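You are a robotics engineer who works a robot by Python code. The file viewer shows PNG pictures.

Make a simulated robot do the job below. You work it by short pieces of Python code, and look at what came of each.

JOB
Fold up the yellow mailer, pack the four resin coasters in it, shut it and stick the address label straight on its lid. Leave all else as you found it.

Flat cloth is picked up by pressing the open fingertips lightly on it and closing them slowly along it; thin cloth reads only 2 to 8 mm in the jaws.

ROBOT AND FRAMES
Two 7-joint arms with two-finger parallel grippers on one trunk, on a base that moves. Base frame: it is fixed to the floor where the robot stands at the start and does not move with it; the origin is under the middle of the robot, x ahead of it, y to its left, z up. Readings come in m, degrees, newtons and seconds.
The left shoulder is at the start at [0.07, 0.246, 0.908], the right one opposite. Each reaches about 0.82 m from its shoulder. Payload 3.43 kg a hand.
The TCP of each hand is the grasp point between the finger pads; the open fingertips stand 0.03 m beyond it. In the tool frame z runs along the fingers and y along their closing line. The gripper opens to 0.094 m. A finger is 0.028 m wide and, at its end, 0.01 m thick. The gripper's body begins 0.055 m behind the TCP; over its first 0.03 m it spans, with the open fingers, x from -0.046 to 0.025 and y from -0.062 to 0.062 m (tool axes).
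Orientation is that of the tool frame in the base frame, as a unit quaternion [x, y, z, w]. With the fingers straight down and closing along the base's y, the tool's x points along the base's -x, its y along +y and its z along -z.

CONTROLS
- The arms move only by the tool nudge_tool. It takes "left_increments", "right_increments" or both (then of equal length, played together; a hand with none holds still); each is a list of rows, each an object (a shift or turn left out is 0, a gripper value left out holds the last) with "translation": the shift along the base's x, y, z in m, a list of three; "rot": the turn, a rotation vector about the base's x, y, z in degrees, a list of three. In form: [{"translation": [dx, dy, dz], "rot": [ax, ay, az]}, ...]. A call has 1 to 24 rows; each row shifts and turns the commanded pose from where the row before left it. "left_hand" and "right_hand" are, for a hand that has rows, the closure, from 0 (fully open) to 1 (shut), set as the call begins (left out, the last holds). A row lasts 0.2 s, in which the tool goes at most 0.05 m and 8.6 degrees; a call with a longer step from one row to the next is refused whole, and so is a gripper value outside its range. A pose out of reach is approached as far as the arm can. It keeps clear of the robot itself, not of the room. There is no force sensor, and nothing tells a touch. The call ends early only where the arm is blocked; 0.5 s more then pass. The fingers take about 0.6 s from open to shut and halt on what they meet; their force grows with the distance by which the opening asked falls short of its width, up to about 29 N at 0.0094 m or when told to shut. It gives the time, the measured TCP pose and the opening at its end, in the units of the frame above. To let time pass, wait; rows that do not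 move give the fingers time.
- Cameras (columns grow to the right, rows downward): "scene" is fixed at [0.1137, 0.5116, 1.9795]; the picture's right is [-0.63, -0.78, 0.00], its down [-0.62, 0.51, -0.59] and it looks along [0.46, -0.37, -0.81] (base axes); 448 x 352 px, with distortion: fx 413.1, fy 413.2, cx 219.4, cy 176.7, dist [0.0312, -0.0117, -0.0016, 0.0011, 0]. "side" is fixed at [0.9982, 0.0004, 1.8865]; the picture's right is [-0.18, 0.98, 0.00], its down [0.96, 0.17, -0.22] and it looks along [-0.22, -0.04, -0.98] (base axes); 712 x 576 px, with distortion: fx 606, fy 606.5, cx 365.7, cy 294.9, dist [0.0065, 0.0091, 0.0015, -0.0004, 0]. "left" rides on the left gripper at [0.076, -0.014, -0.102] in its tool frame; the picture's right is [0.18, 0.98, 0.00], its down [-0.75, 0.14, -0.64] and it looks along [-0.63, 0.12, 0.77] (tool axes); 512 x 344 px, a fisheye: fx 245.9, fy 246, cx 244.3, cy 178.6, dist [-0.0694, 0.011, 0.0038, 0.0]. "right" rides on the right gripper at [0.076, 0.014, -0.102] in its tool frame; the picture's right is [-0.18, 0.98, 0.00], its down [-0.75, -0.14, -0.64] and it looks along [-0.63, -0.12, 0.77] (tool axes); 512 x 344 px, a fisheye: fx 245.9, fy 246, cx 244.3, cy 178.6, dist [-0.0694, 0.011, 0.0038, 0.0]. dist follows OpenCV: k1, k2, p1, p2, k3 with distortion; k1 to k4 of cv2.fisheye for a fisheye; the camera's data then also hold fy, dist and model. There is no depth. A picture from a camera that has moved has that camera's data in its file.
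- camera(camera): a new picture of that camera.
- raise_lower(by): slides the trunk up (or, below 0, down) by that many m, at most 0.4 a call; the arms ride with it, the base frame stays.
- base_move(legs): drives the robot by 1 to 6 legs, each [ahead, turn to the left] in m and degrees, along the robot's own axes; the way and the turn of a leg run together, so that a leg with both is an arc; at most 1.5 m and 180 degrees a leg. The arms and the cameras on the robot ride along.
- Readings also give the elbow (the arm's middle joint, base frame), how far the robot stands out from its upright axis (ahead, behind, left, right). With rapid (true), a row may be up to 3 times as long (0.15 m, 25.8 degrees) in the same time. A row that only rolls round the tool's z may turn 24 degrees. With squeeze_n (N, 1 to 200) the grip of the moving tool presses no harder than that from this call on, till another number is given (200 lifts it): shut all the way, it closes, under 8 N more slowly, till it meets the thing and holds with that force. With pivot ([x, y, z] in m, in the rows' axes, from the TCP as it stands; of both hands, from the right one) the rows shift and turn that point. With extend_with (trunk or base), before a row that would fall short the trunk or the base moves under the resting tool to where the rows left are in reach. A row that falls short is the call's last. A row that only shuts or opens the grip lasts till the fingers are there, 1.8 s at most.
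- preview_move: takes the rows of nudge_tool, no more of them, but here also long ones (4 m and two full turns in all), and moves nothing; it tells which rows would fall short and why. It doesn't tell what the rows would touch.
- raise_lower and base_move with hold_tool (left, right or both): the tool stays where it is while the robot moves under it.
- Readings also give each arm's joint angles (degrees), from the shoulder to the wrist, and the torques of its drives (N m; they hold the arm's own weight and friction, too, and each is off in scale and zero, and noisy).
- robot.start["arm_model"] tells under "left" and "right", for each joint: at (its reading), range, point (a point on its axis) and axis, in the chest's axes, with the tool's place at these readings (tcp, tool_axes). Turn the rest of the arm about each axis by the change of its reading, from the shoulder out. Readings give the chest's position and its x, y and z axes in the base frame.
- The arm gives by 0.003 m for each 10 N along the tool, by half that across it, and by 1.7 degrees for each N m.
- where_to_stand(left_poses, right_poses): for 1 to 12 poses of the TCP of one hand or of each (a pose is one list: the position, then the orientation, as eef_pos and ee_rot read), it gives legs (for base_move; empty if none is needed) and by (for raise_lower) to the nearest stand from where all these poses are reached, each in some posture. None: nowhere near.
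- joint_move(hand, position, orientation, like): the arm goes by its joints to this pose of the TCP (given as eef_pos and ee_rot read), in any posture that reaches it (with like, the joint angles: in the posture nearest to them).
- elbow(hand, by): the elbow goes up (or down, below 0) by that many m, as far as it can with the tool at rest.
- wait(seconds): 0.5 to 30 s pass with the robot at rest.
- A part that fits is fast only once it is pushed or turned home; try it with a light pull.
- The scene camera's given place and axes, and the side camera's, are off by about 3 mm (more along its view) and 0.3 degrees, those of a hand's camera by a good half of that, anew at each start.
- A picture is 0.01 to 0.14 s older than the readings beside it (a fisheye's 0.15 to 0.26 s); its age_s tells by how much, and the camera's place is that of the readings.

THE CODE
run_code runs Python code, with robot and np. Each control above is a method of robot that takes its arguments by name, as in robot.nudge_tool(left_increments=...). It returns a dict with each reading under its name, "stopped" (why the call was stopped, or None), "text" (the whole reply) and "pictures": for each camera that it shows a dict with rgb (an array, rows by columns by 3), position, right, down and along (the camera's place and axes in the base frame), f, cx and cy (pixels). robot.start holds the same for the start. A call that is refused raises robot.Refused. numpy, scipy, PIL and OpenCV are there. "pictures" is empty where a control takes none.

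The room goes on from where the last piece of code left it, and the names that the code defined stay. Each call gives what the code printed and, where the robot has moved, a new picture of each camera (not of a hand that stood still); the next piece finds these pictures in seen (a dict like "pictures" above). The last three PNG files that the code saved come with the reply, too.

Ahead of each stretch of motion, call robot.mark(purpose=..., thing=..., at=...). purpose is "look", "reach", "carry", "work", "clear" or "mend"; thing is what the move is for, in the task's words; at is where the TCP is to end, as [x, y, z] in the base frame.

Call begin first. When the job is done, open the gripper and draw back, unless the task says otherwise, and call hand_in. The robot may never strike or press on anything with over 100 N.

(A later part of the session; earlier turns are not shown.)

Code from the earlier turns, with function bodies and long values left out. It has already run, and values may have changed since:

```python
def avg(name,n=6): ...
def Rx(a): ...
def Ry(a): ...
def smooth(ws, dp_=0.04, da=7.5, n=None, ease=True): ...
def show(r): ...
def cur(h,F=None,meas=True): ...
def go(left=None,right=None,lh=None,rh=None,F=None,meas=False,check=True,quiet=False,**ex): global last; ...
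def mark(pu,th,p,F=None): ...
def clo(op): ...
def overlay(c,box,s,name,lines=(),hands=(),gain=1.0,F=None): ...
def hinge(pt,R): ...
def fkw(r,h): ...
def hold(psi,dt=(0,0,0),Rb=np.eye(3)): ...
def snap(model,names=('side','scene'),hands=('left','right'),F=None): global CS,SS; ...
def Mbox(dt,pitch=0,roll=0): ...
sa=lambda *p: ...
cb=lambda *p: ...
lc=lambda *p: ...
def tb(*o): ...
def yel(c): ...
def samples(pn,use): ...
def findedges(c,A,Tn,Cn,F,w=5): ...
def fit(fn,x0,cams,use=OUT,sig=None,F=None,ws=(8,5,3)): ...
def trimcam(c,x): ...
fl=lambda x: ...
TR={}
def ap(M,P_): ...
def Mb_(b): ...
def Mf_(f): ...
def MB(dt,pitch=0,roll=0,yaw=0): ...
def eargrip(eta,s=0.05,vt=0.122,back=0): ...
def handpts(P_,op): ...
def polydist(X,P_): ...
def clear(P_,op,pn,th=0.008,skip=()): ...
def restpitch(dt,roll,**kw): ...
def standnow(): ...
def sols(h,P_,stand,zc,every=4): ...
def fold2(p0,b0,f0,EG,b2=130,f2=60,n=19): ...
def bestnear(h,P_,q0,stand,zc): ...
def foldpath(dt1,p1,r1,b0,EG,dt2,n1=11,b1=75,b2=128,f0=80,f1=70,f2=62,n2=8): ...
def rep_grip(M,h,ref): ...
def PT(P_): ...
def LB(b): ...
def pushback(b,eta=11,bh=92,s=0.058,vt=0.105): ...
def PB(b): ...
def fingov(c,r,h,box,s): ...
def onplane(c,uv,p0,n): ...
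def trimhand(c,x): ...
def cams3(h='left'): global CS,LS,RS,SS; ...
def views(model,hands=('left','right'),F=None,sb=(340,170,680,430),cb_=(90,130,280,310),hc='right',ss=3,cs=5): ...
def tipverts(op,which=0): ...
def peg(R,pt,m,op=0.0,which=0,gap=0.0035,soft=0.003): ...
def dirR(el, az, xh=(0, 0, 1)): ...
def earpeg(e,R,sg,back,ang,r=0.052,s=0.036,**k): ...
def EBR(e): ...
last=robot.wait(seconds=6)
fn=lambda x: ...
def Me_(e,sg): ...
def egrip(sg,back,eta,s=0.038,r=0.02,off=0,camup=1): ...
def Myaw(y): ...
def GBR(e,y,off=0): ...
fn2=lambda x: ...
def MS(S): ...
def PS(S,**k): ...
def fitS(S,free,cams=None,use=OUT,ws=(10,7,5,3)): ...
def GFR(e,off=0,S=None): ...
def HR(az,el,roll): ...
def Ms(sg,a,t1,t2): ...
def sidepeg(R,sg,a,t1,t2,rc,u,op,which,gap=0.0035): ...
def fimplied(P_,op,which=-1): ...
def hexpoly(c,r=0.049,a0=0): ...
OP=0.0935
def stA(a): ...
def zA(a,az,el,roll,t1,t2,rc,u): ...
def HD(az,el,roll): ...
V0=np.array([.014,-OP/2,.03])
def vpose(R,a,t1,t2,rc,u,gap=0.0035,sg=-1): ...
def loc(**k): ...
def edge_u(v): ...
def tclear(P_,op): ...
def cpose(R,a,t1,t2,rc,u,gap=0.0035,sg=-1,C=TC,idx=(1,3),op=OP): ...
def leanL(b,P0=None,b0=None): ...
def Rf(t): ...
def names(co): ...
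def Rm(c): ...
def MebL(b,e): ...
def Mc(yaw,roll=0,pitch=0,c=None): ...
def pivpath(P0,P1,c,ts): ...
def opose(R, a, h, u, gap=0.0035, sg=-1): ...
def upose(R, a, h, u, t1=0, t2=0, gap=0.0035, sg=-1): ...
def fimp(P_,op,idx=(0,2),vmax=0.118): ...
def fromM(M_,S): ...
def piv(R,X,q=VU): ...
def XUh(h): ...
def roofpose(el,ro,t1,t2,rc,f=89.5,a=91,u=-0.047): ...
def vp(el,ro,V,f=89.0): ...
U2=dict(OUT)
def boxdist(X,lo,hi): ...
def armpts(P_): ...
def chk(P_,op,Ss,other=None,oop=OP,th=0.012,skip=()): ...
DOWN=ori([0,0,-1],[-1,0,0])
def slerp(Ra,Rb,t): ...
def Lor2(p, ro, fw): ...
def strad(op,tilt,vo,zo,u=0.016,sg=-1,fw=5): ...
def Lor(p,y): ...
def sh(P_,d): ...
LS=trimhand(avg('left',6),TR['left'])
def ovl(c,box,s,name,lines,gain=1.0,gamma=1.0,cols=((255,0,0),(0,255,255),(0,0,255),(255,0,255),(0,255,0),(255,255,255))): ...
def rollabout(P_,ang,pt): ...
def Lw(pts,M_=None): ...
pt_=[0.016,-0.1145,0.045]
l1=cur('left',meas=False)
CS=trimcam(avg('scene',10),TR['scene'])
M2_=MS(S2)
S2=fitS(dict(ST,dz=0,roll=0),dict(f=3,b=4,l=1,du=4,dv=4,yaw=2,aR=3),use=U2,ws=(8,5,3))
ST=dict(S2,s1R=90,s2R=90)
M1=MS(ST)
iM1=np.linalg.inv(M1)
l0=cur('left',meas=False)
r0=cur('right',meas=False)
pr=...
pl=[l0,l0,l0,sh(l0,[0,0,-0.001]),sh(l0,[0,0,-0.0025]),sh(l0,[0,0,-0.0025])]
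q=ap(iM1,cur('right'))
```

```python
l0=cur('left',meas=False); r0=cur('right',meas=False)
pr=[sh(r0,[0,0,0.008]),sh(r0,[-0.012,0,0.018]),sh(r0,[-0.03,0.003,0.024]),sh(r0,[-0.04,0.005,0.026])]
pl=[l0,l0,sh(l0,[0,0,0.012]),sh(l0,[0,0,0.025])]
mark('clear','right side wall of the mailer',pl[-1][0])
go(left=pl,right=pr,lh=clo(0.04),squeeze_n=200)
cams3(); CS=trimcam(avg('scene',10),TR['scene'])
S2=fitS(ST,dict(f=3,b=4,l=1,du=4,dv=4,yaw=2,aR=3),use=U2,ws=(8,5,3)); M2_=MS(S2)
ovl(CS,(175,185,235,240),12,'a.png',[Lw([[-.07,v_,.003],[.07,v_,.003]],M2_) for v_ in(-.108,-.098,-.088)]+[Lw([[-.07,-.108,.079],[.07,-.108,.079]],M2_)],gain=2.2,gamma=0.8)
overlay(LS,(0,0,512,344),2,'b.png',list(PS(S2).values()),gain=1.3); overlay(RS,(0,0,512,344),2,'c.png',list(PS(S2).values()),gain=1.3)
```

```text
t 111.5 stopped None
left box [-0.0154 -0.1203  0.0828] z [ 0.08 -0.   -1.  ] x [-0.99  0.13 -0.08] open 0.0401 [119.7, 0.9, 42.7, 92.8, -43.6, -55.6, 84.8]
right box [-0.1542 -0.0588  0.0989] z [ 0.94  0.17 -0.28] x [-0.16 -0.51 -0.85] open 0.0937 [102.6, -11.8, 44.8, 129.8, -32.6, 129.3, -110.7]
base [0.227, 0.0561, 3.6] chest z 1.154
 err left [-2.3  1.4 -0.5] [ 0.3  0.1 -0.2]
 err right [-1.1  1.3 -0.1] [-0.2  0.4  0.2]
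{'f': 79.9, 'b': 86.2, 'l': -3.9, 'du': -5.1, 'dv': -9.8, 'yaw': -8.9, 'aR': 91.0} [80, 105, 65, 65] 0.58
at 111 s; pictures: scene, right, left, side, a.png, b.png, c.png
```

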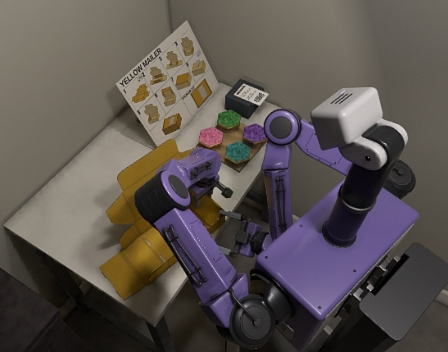

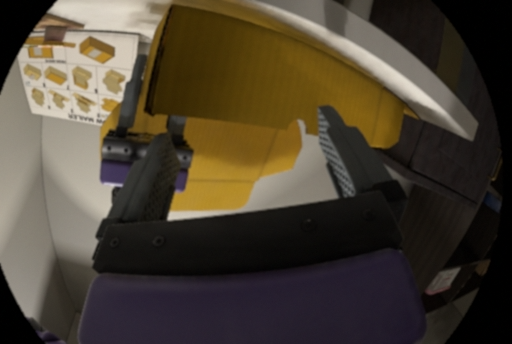

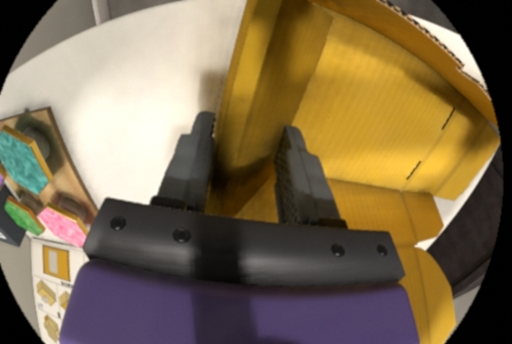

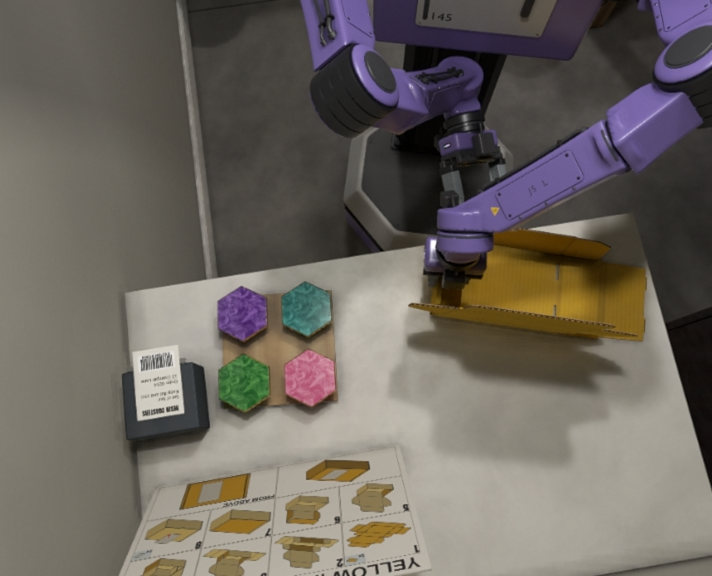

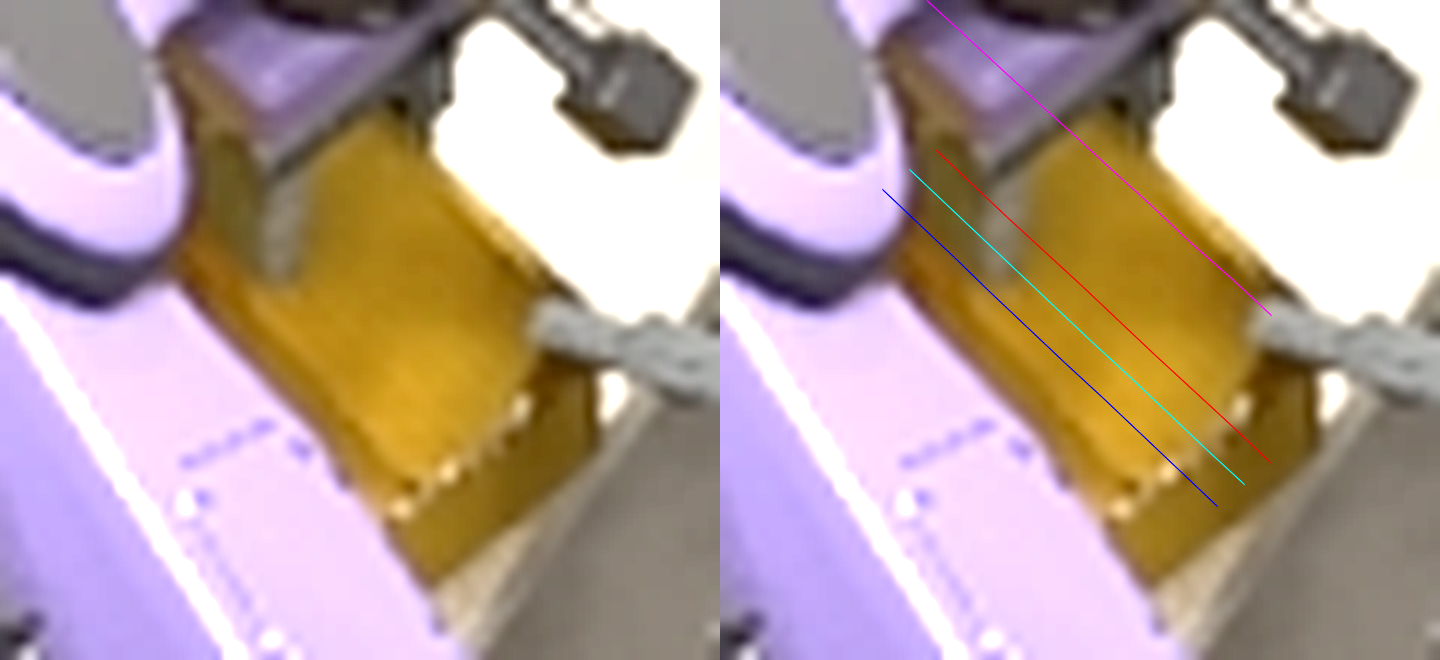

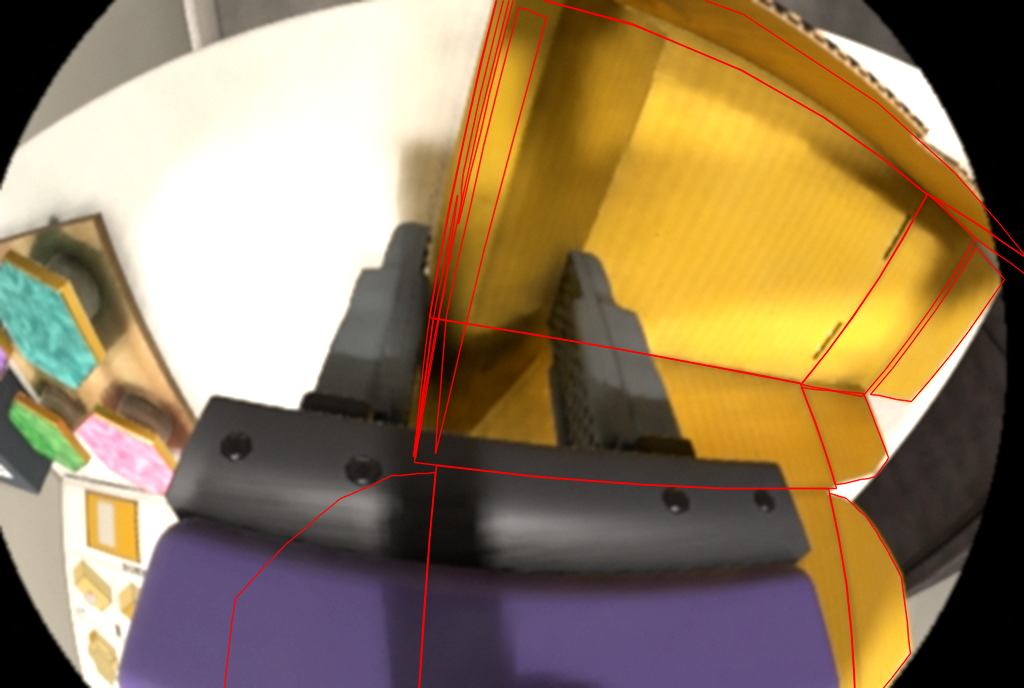

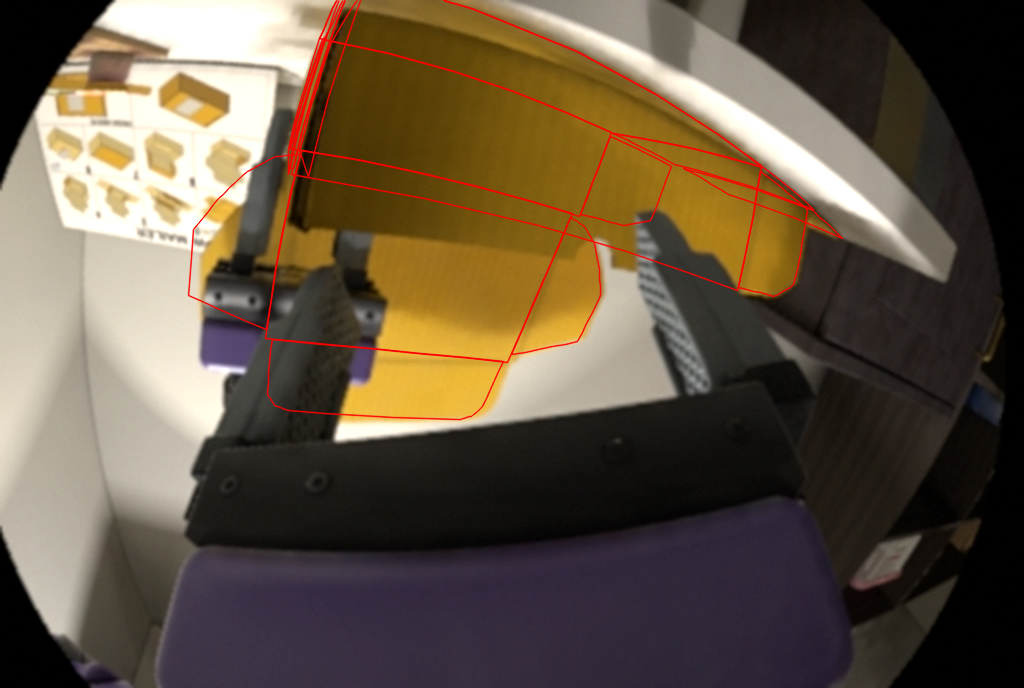

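```python
S2=fitS(dict(ST,s1R=95,s2R=50,dz=6,roll=-3,f=84),dict(f=5,b=4,l=1,du=8,dv=8,dz=8,roll=4,pitch=4,yaw=3,aR=4),use=U2,ws=(12,8,5,3))
S2=fitS(S2,dict(f=5,b=4,l=1,du=8,dv=8,dz=8,roll=4,pitch=4,yaw=3,aR=4),use=U2,ws=(5,3))
print(PS(S2)['bot'].round(4)); M2_=MS(S2); q=ap(np.linalg.inv(M2_),cur('left')); print(q[0].round(4),q[1][:,2].round(3))
overlay(LS,(0,0,512,344),2,'b.png',list(PS(S2).values()),gain=1.3); overlay(RS,(0,0,512,344),2,'c.png',list(PS(S2).values()),gain=1.3)
overlay(SS,(340,170,680,430),3,'a.png',list(PS(S2).values()))
```

```text
{'f': 82.5, 'b': 84.7, 'l': -2.4, 'du': -8.9, 'dv': -5.7, 'dz': 7.4, 'roll': -2.1, 'pitch': 0.7, 'yaw': -10.1, 'aR': 89.0} [83, 130, 66, 81] 0.37
{'f': 82.5, 'b': 84.7, 'l': -2.3, 'du': -8.9, 'dv': -5.7, 'dz': 7.6, 'roll': -2.1, 'pitch': 0.7, 'yaw': -10.1, 'aR': 89.0} [83, 129, 65, 81] 0.35
[[-0.1037 -0.1198  0.0134]
 [ 0.0429 -0.1461  0.0116]
 [ 0.0836  0.0822  0.003 ]
 [-0.063   0.1084  0.0048]
 [-0.1037 -0.1198  0.0134]]
[ 0.0117 -0.1036  0.0725] [ 0.096  0.049 -0.994]
at 111 s; pictures: b.png, c.png, a.png
```

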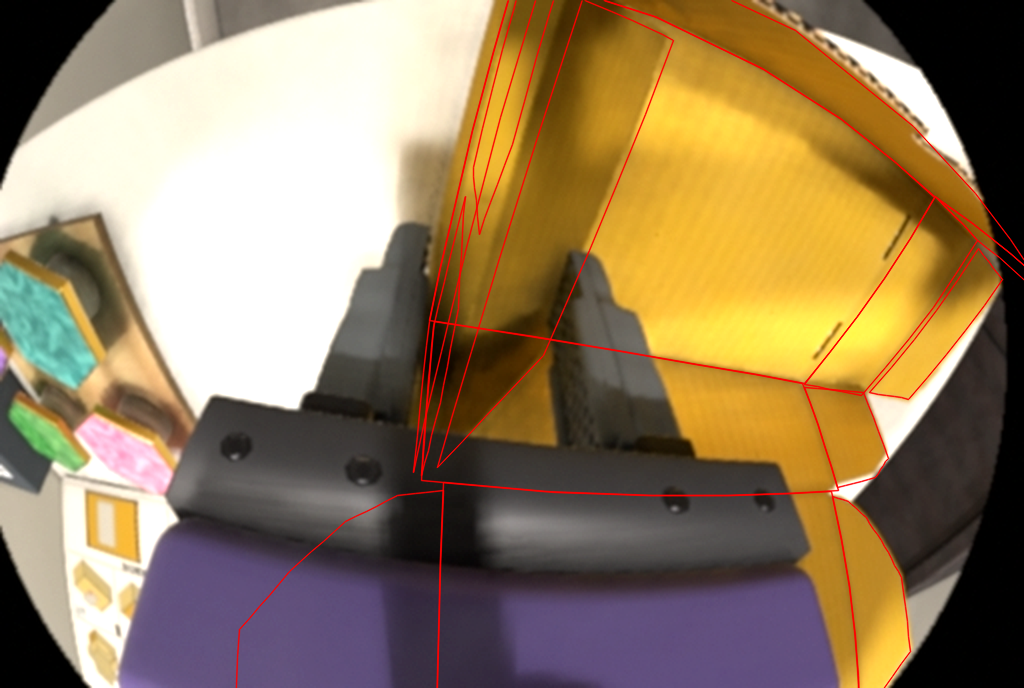

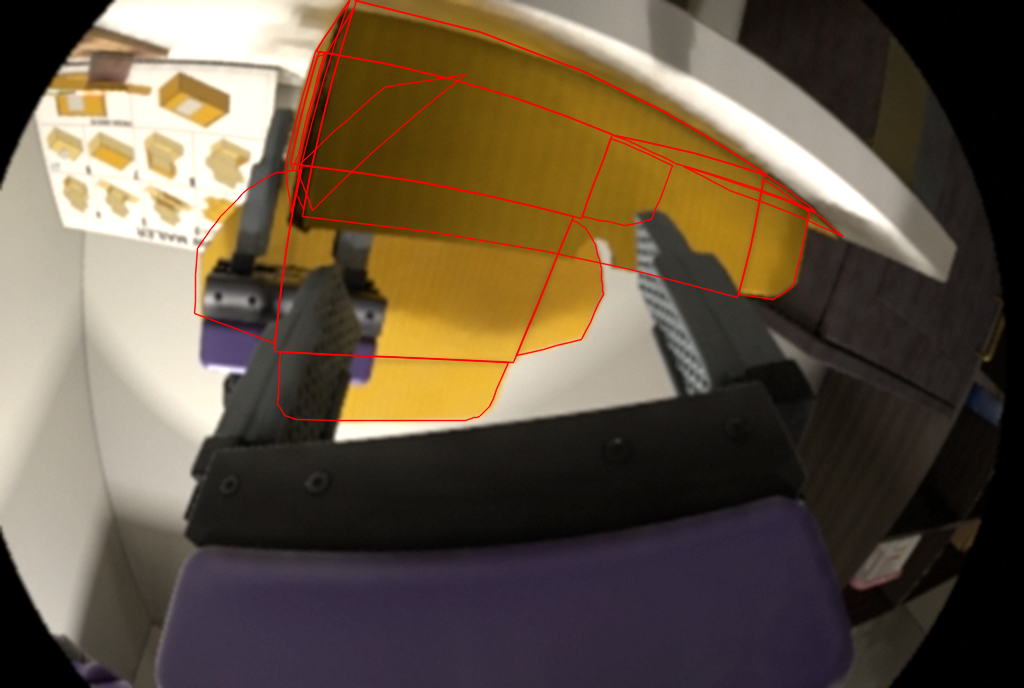

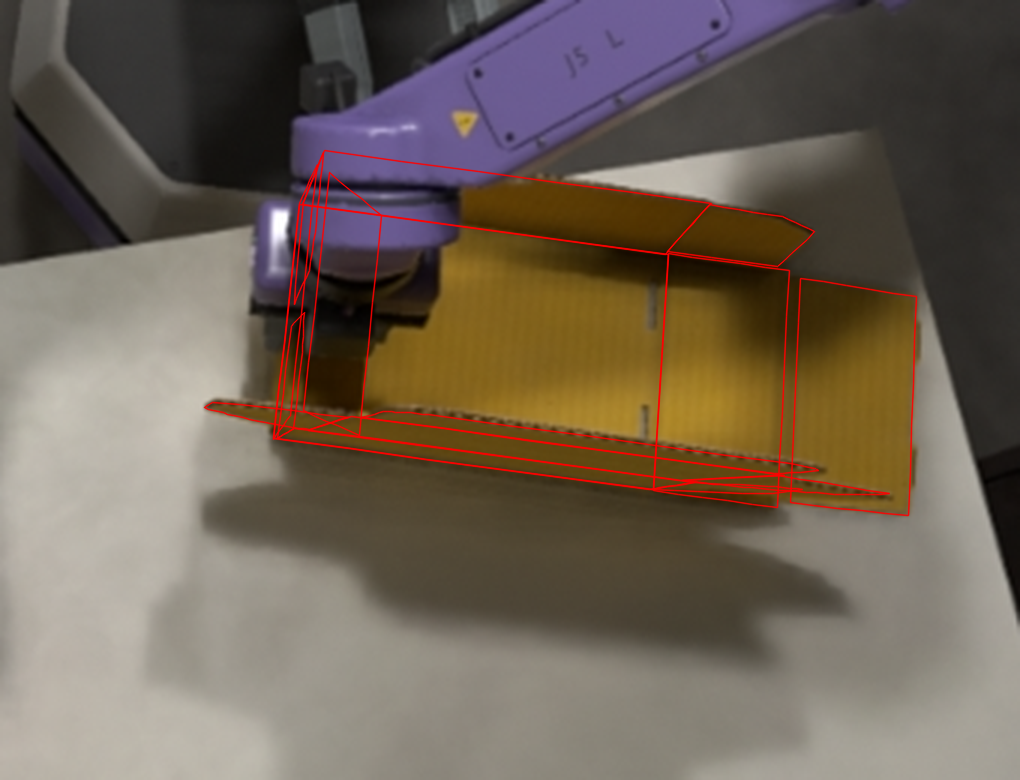

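```python
l0=cur('left',meas=False)
Sd=dict(S2,dz=0,roll=0,pitch=0); Md=MS(Sd)
R_=Md[:3,:3]@Ry(-2)@Rx(-3.0)@DOWN
ctr=l0[0]+l0[1]@np.array([0,0,0.0])
tgt=(np.array([ctr[0]+0.002,ctr[1]+0.001,0.0505]),R_)
pl=smooth([l0,tgt],0.009,3)
print(len(pl),ap(np.linalg.inv(Md),tgt)[0].round(4),chk(tgt,0.04,[Sd],cur('right',meas=False),skip=('siR','soR','ebR','efR')))
mark('mend','right inner wall of the mailer',tgt[0])
go(left=pl)
cams3()
S2=fitS(dict(Sd,s1R=80,s2R=80),dict(f=5,b=4,l=1,du=8,dv=8,yaw=3,aR=4),use=U2,ws=(10,7,5,3))
M2_=MS(S2); q=ap(np.linalg.inv(M2_),cur('left')); print(q[0].round(4),q[1].round(3))
overlay(LS,(0,0,512,344),2,'b.png',list(PS(S2).values()),gain=1.3); overlay(RS,(0,0,512,344),2,'c.png',list(PS(S2).values()),gain=1.3)
```

```text
5 [ 0.0168 -0.1005  0.0505] ['other 12']
t 113.0 stopped None
left box [-0.0117 -0.1221  0.0505] z [ 0.02 -0.06 -1.  ] x [-0.98  0.18 -0.03] open 0.0399 [113.3, 2.8, 42.8, 89.3, -44.1, -53.3, 77.1]
right box [-0.1544 -0.0589  0.0989] z [ 0.94  0.17 -0.28] x [-0.16 -0.51 -0.85] open 0.0937 [102.6, -11.8, 44.8, 129.7, -32.6, 129.3, -110.7]
base [0.227, 0.0561, 3.6] chest z 1.154
 err left [-0.6 -1.4  0. ] [ 0.1  0.2 -0.2]
{'f': 83.0, 'b': 83.7, 'l': -2.1, 'du': -8.6, 'dv': -4.6, 'yaw': -9.3, 'aR': 89.7} [82, 130, 33, 89] 0.47
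[ 0.0149 -0.1044  0.0505] [[-0.999  0.019  0.03 ]
 [ 0.017  0.999 -0.051]
 [-0.031 -0.051 -0.998]]
at 113 s; pictures: scene, left, side, b.png, c.png
```

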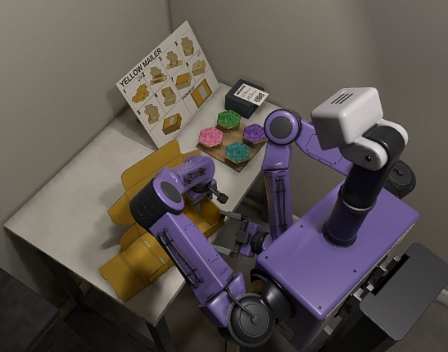

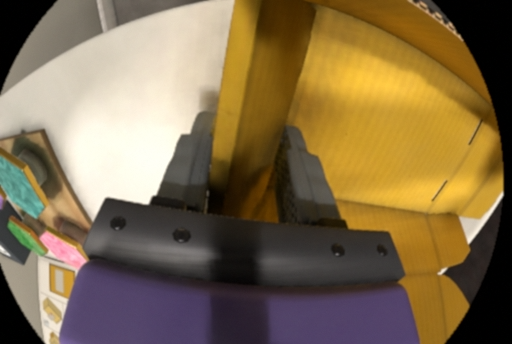

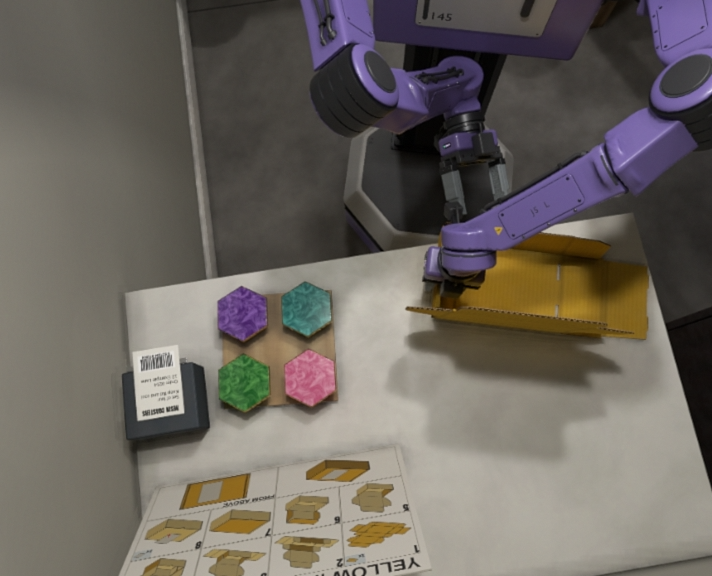

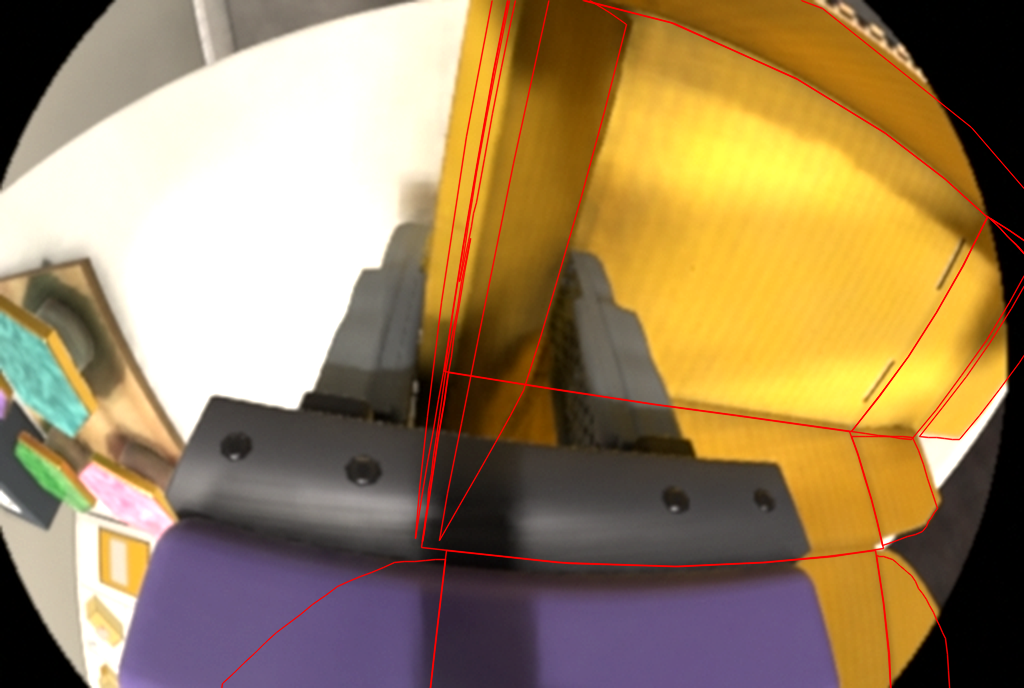

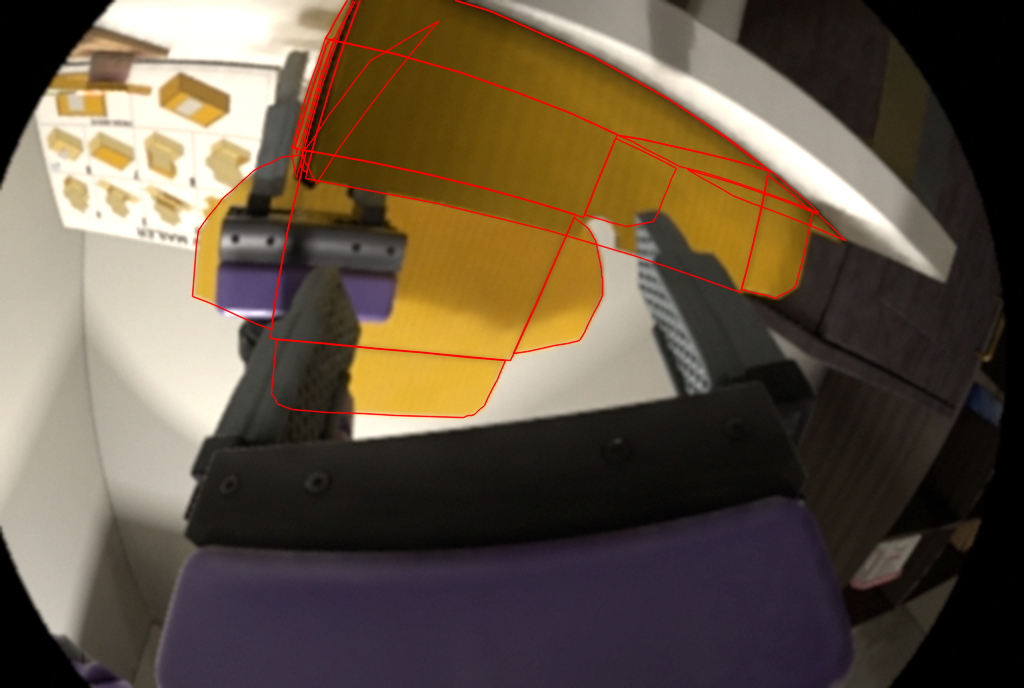

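```python
ST=dict(S2); M1=MS(ST); iM1=np.linalg.inv(M1); RB=M1[:3,:3]
l0=cur('left',meas=False); r0=cur('right',meas=False)
rq=vp(16,28,[-0.046,-0.106,0.0875],f=90.5); rt=ap(M1,rq)
pr=smooth([r0,(rt[0]+RB@[-0.012,0,0.004],rt[1]),rt],0.015,4)
for P_ in pr: print(chk(l0,0.04,[],P_),end=' ')
mark('mend','front wall of the mailer',rt[0])
go(left=[l0]*(len(pr)-1)+[sh(l0,[0,-0.004,0])],right=pr)
l1=sh(l0,[0,-0.008,0]); pt_=[0.016,-0.117,0.03]
pl=[l1,l1]+[rollabout(l1,a_,pt_) for a_ in(0.8,1.6,2.4,3.0,3.0)]
mark('mend','right inner wall of the mailer',pl[-1][0])
go(left=pl,lh=1.0,squeeze_n=200)
print([l_ for l_ in last['text'].split('\n') if 'torque' in l_])
cams3(); CS=trimcam(avg('scene',10),TR['scene'])
S2=fitS(dict(ST,f=89,s1R=80,s2R=100),dict(f=5,b=4,l=1,du=8,dv=8,yaw=3,aR=4),use=U2,ws=(10,7,5,3))
M2_=MS(S2); q=ap(np.linalg.inv(M2_),cur('left')); print(q[0].round(4),q[1][:,2].round(3))
q=ap(np.linalg.inv(M2_),cur('right')); print('V0',(q[0]+q[1]@V0).round(4),fimp(q,OP))
ovl(CS,(175,190,235,245),12,'a.png',[Lw([[-.07,v_,.003],[.07,v_,.003]],M2_) for v_ in(-.108,-.098,-.088)]+[Lw([[-.07,-.108,.079],[.07,-.108,.079]],M2_)],gain=2.2,gamma=0.8)
ovl(RS,(110,70,230,170),6,'b.png',[Lw([[-.075,-.1175,.0],[-.075,-.1175,.079],[-.075,-.107,.079]],M2_)],gain=2.0)
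ovl(LS,(200,0,330,220),5,'c.png',[Lw([[-.07,-.1175,.0],[.07,-.1175,.0]],M2_),Lw([[-.07,-.1175,.079],[.07,-.1175,.079]],M2_),Lw([[-.07,-.107,.079],[.07,-.107,.079]],M2_)],gain=1.7)
```

```text
['other 9'] ['other 9'] ['other 9'] ['other 10'] t 114.6 stopped None
left box [-0.0119 -0.124   0.05  ] z [ 0.02 -0.06 -1.  ] x [-0.98  0.18 -0.03] open 0.0399 [112.6, 2.0, 42.8, 88.3, -44.1, -53.1, 77.1]
right box [-0.1091 -0.0693  0.0855] z [ 0.95  0.12 -0.28] x [-0.19 -0.5  -0.85] open 0.0937 [99.0, -6.5, 43.6, 123.5, -31.7, 121.4, -109.2]
base [0.2269, 0.0561, 3.6] chest z 1.1554
 err left [-0.1  0.7 -0.5] [ 0.1  0.2 -0.2]
 err right [-0.2  0.6 -1.1] [-0.   0.4  0.3]
t 116.1 stopped None
left box [-0.0123 -0.1283  0.0508] z [ 0.02 -0.01 -1.  ] x [-0.98  0.18 -0.03] open 0.0127 [112.8, -0.2, 43.1, 86.6, -42.5, -56.7, 78.9]
right box [-0.1093 -0.0695  0.0855] z [ 0.95  0.11 -0.28] x [-0.19 -0.49 -0.85] open 0.0935 [99.6, -6.3, 44.1, 124.0, -31.4, 121.6, -109.5]
base [0.227, 0.0561, 3.6] chest z 1.1521
 err left [0.3 1.4 0. ] [-0.2  0.5 -0.3]
['left_joint torques: [16.31, 2.5, 3.86, -1.39, 0.55, 0.0, 0.31]', 'right_joint torques: [10.25, 0.12, 4.47, -0.68, -0.8, -0.11, 0.11]']
{'f': 83.8, 'b': 83.6, 'l': -1.0, 'du': -1.0, 'dv': -2.0, 'yaw': -10.9, 'aR': 90.0} [86, 131, 32, 75] 0.45
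[ 0.0113 -0.1121  0.0508] [ 0.026 -0.004 -1.   ]
V0 [-0.0504 -0.1086  0.0862] (np.float64(84.2823047035714), np.float64(0.06719689453217143))
at 116 s; pictures: scene, right, left, side, a.png, b.png, c.png
```

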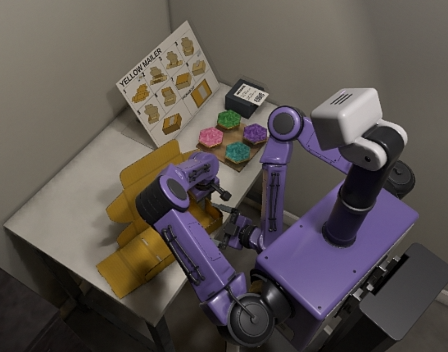

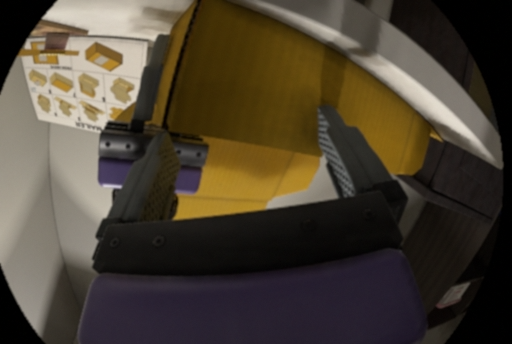

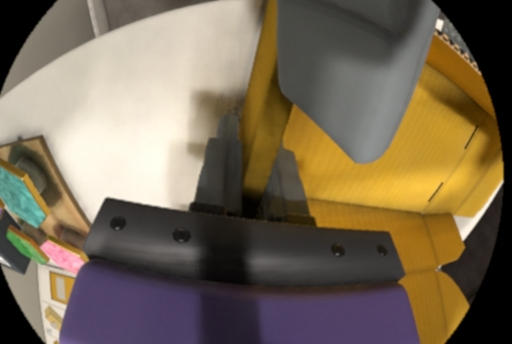

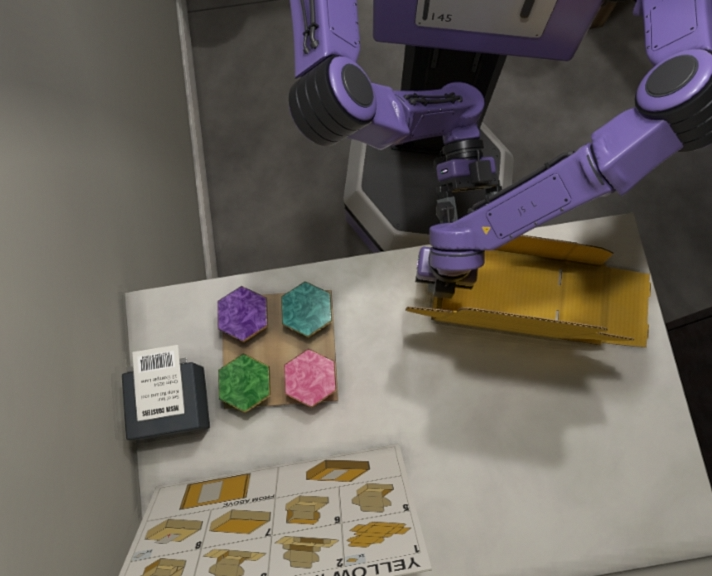

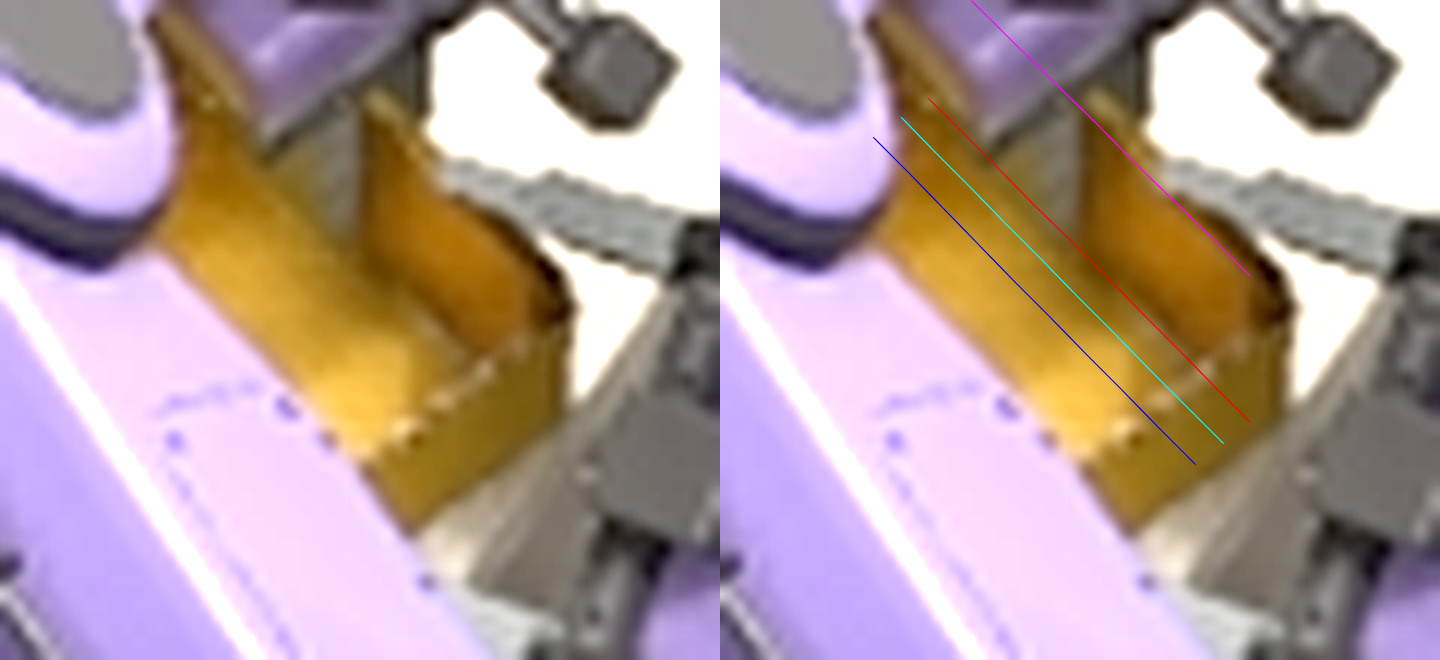

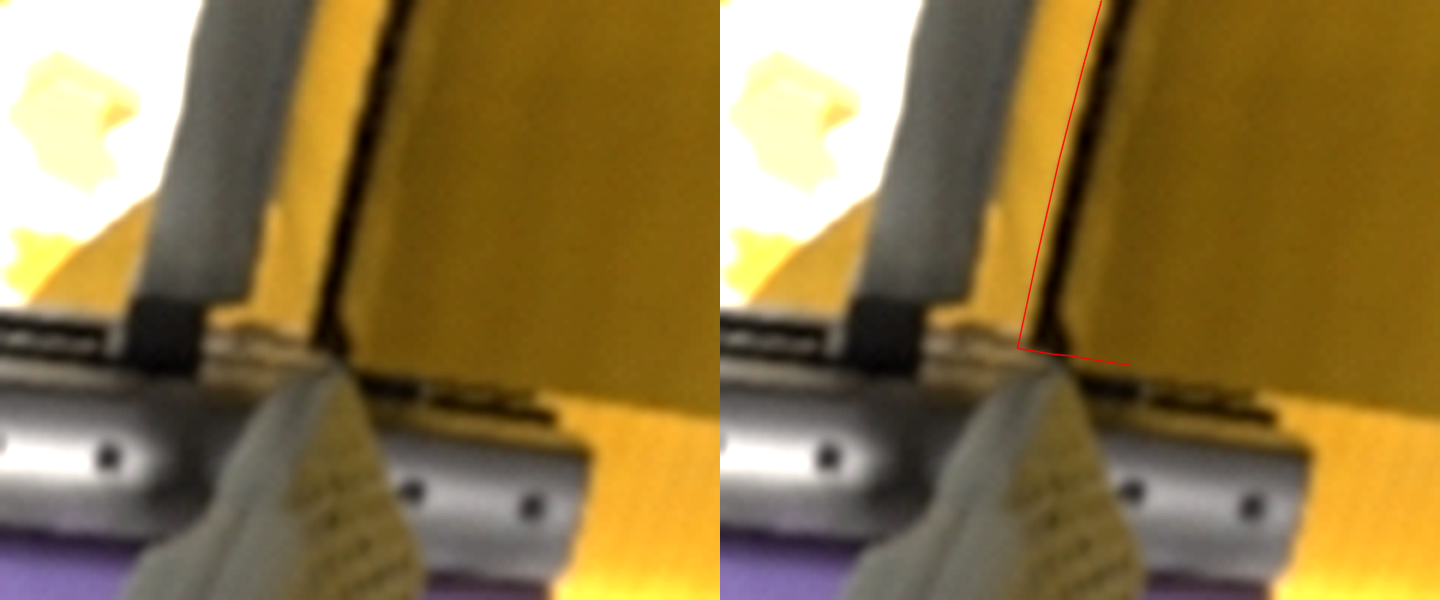

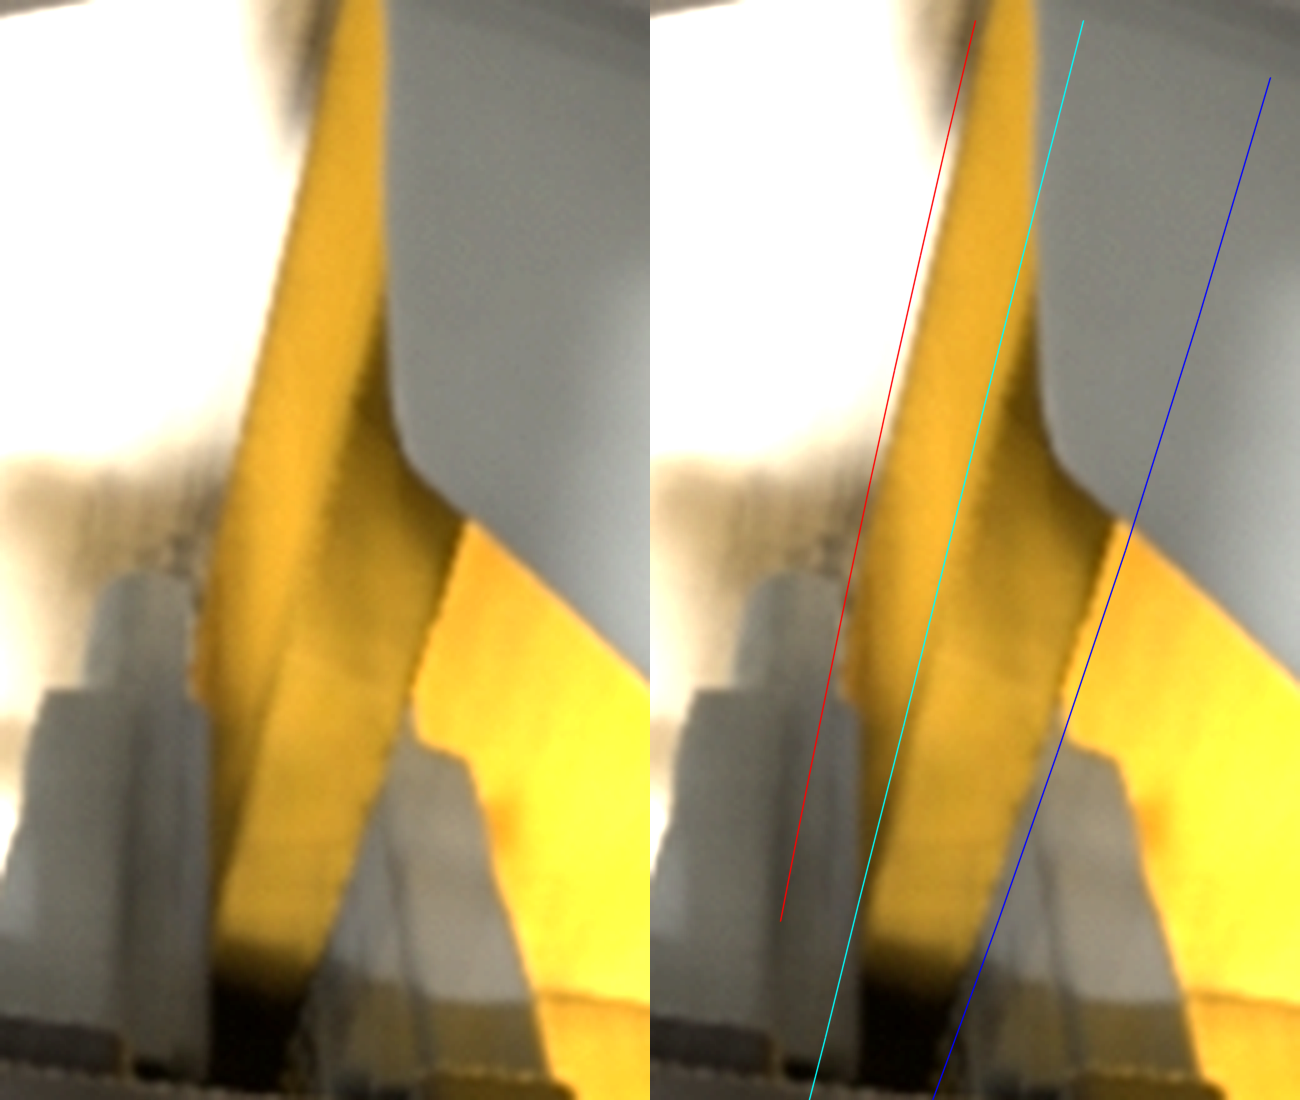

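```python
ST=dict(S2); M1=MS(ST); iM1=np.linalg.inv(M1); RB=M1[:3,:3]
l0=cur('left',meas=False); r0=cur('right',meas=False)
eR=cur('right')[0]-r0[0]; print(eR.round(4))
def rp(V,f): 
    P_=ap(M1,vp(16,28,V,f=f)); return P_
Vx=[-0.0502,-0.1098]
pr=[rp(Vx+[0.082],84.5),rp(Vx+[0.0785],85),rp(Vx+[0.0768],87),rp(Vx+[0.0755],89),rp(Vx+[0.0742],90.5),rp(Vx+[0.0735],90.5),rp(Vx+[0.0735],90.5)]
mark('mend','right inner wall of the mailer',pr[-1][0])
go(left=[l0],right=pr,lh=1.0,squeeze_n=6)
print([l_ for l_ in last['text'].split('\n') if 'torque' in l_])
def state():
    global S2,M2_,CS
    cams3(); CS=trimcam(avg('scene',10),TR['scene'])
    S2=fitS(dict(ST),dict(f=5,b=4,l=1,du=8,dv=8,yaw=3,aR=4),use=U2,ws=(8,5,3)); print('lid',round(S2['b']+S2['l'],1))
    M2_=MS(S2); q=ap(np.linalg.inv(M2_),cur('left')); print('L',q[0].round(4),q[1][:,2].round(3))
    q=ap(np.linalg.inv(M2_),cur('right')); print('V0',(q[0]+q[1]@V0).round(4),fimp(q,OP))
    ovl(CS,(175,190,235,245),12,'a.png',[Lw([[-.07,v_,.003],[.07,v_,.003]],M2_) for v_ in(-.108,-.098,-.088)]+[Lw([[-.07,-.108,.079],[.07,-.108,.079]],M2_)],gain=2.2,gamma=0.8)
    ovl(RS,(110,70,230,170),6,'b.png',[Lw([[-.075,-.1175,.0],[-.075,-.1175,.079],[-.075,-.107,.079]],M2_)],gain=2.0)
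    ovl(LS,(200,0,330,220),5,'c.png',[Lw([[-.07,-.1175,.0],[.07,-.1175,.0]],M2_),Lw([[-.07,-.1175,.079],[.07,-.1175,.079]],M2_),Lw([[-.07,-.107,.079],[.07,-.107,.079]],M2_)],gain=1.7)
state()
```

```text
[-0.0003  0.0005 -0.0011]
t 118.0 stopped None
left box [-0.0145 -0.1302  0.0482] z [ 0.03 -0.   -1.  ] x [-0.98  0.18 -0.03] open 0.0139 [112.9, -0.6, 42.9, 86.6, -42.8, -56.5, 79.1]
right box [-0.1055 -0.0674  0.0762] z [ 0.96  0.06 -0.26] x [-0.2  -0.5  -0.84] open 0.094 [98.0, -9.9, 43.2, 120.0, -30.5, 125.2, -110.4]
base [0.227, 0.0561, 3.6] chest z 1.1517
 err left [-1.8 -0.5 -2.6] [ 0.1 -0.  -0.4]
 err right [0.3 0.6 3.6] [-1.1 -1.   1.1]
['left_joint torques: [17.5, 3.21, 2.47, -0.52, 0.53, -0.6, 0.26]', 'right_joint torques: [5.86, 0.96, 0.14, 0.68, 1.83, 0.36, 0.72]']
{'f': 87.8, 'b': 84.4, 'l': -0.9, 'du': 1.5, 'dv': -1.3, 'yaw': -12.3, 'aR': 90.4} [90, 128, 34, 65] 0.46
lid 83.6
L [ 0.01   -0.1135  0.0482] [ 0.034  0.002 -0.999]
V0 [-0.0489 -0.1089  0.0786] (np.float64(88.14236567920834), np.float64(0.05691027838366625))
at 118 s; pictures: scene, right, side, a.png, b.png, c.png
```

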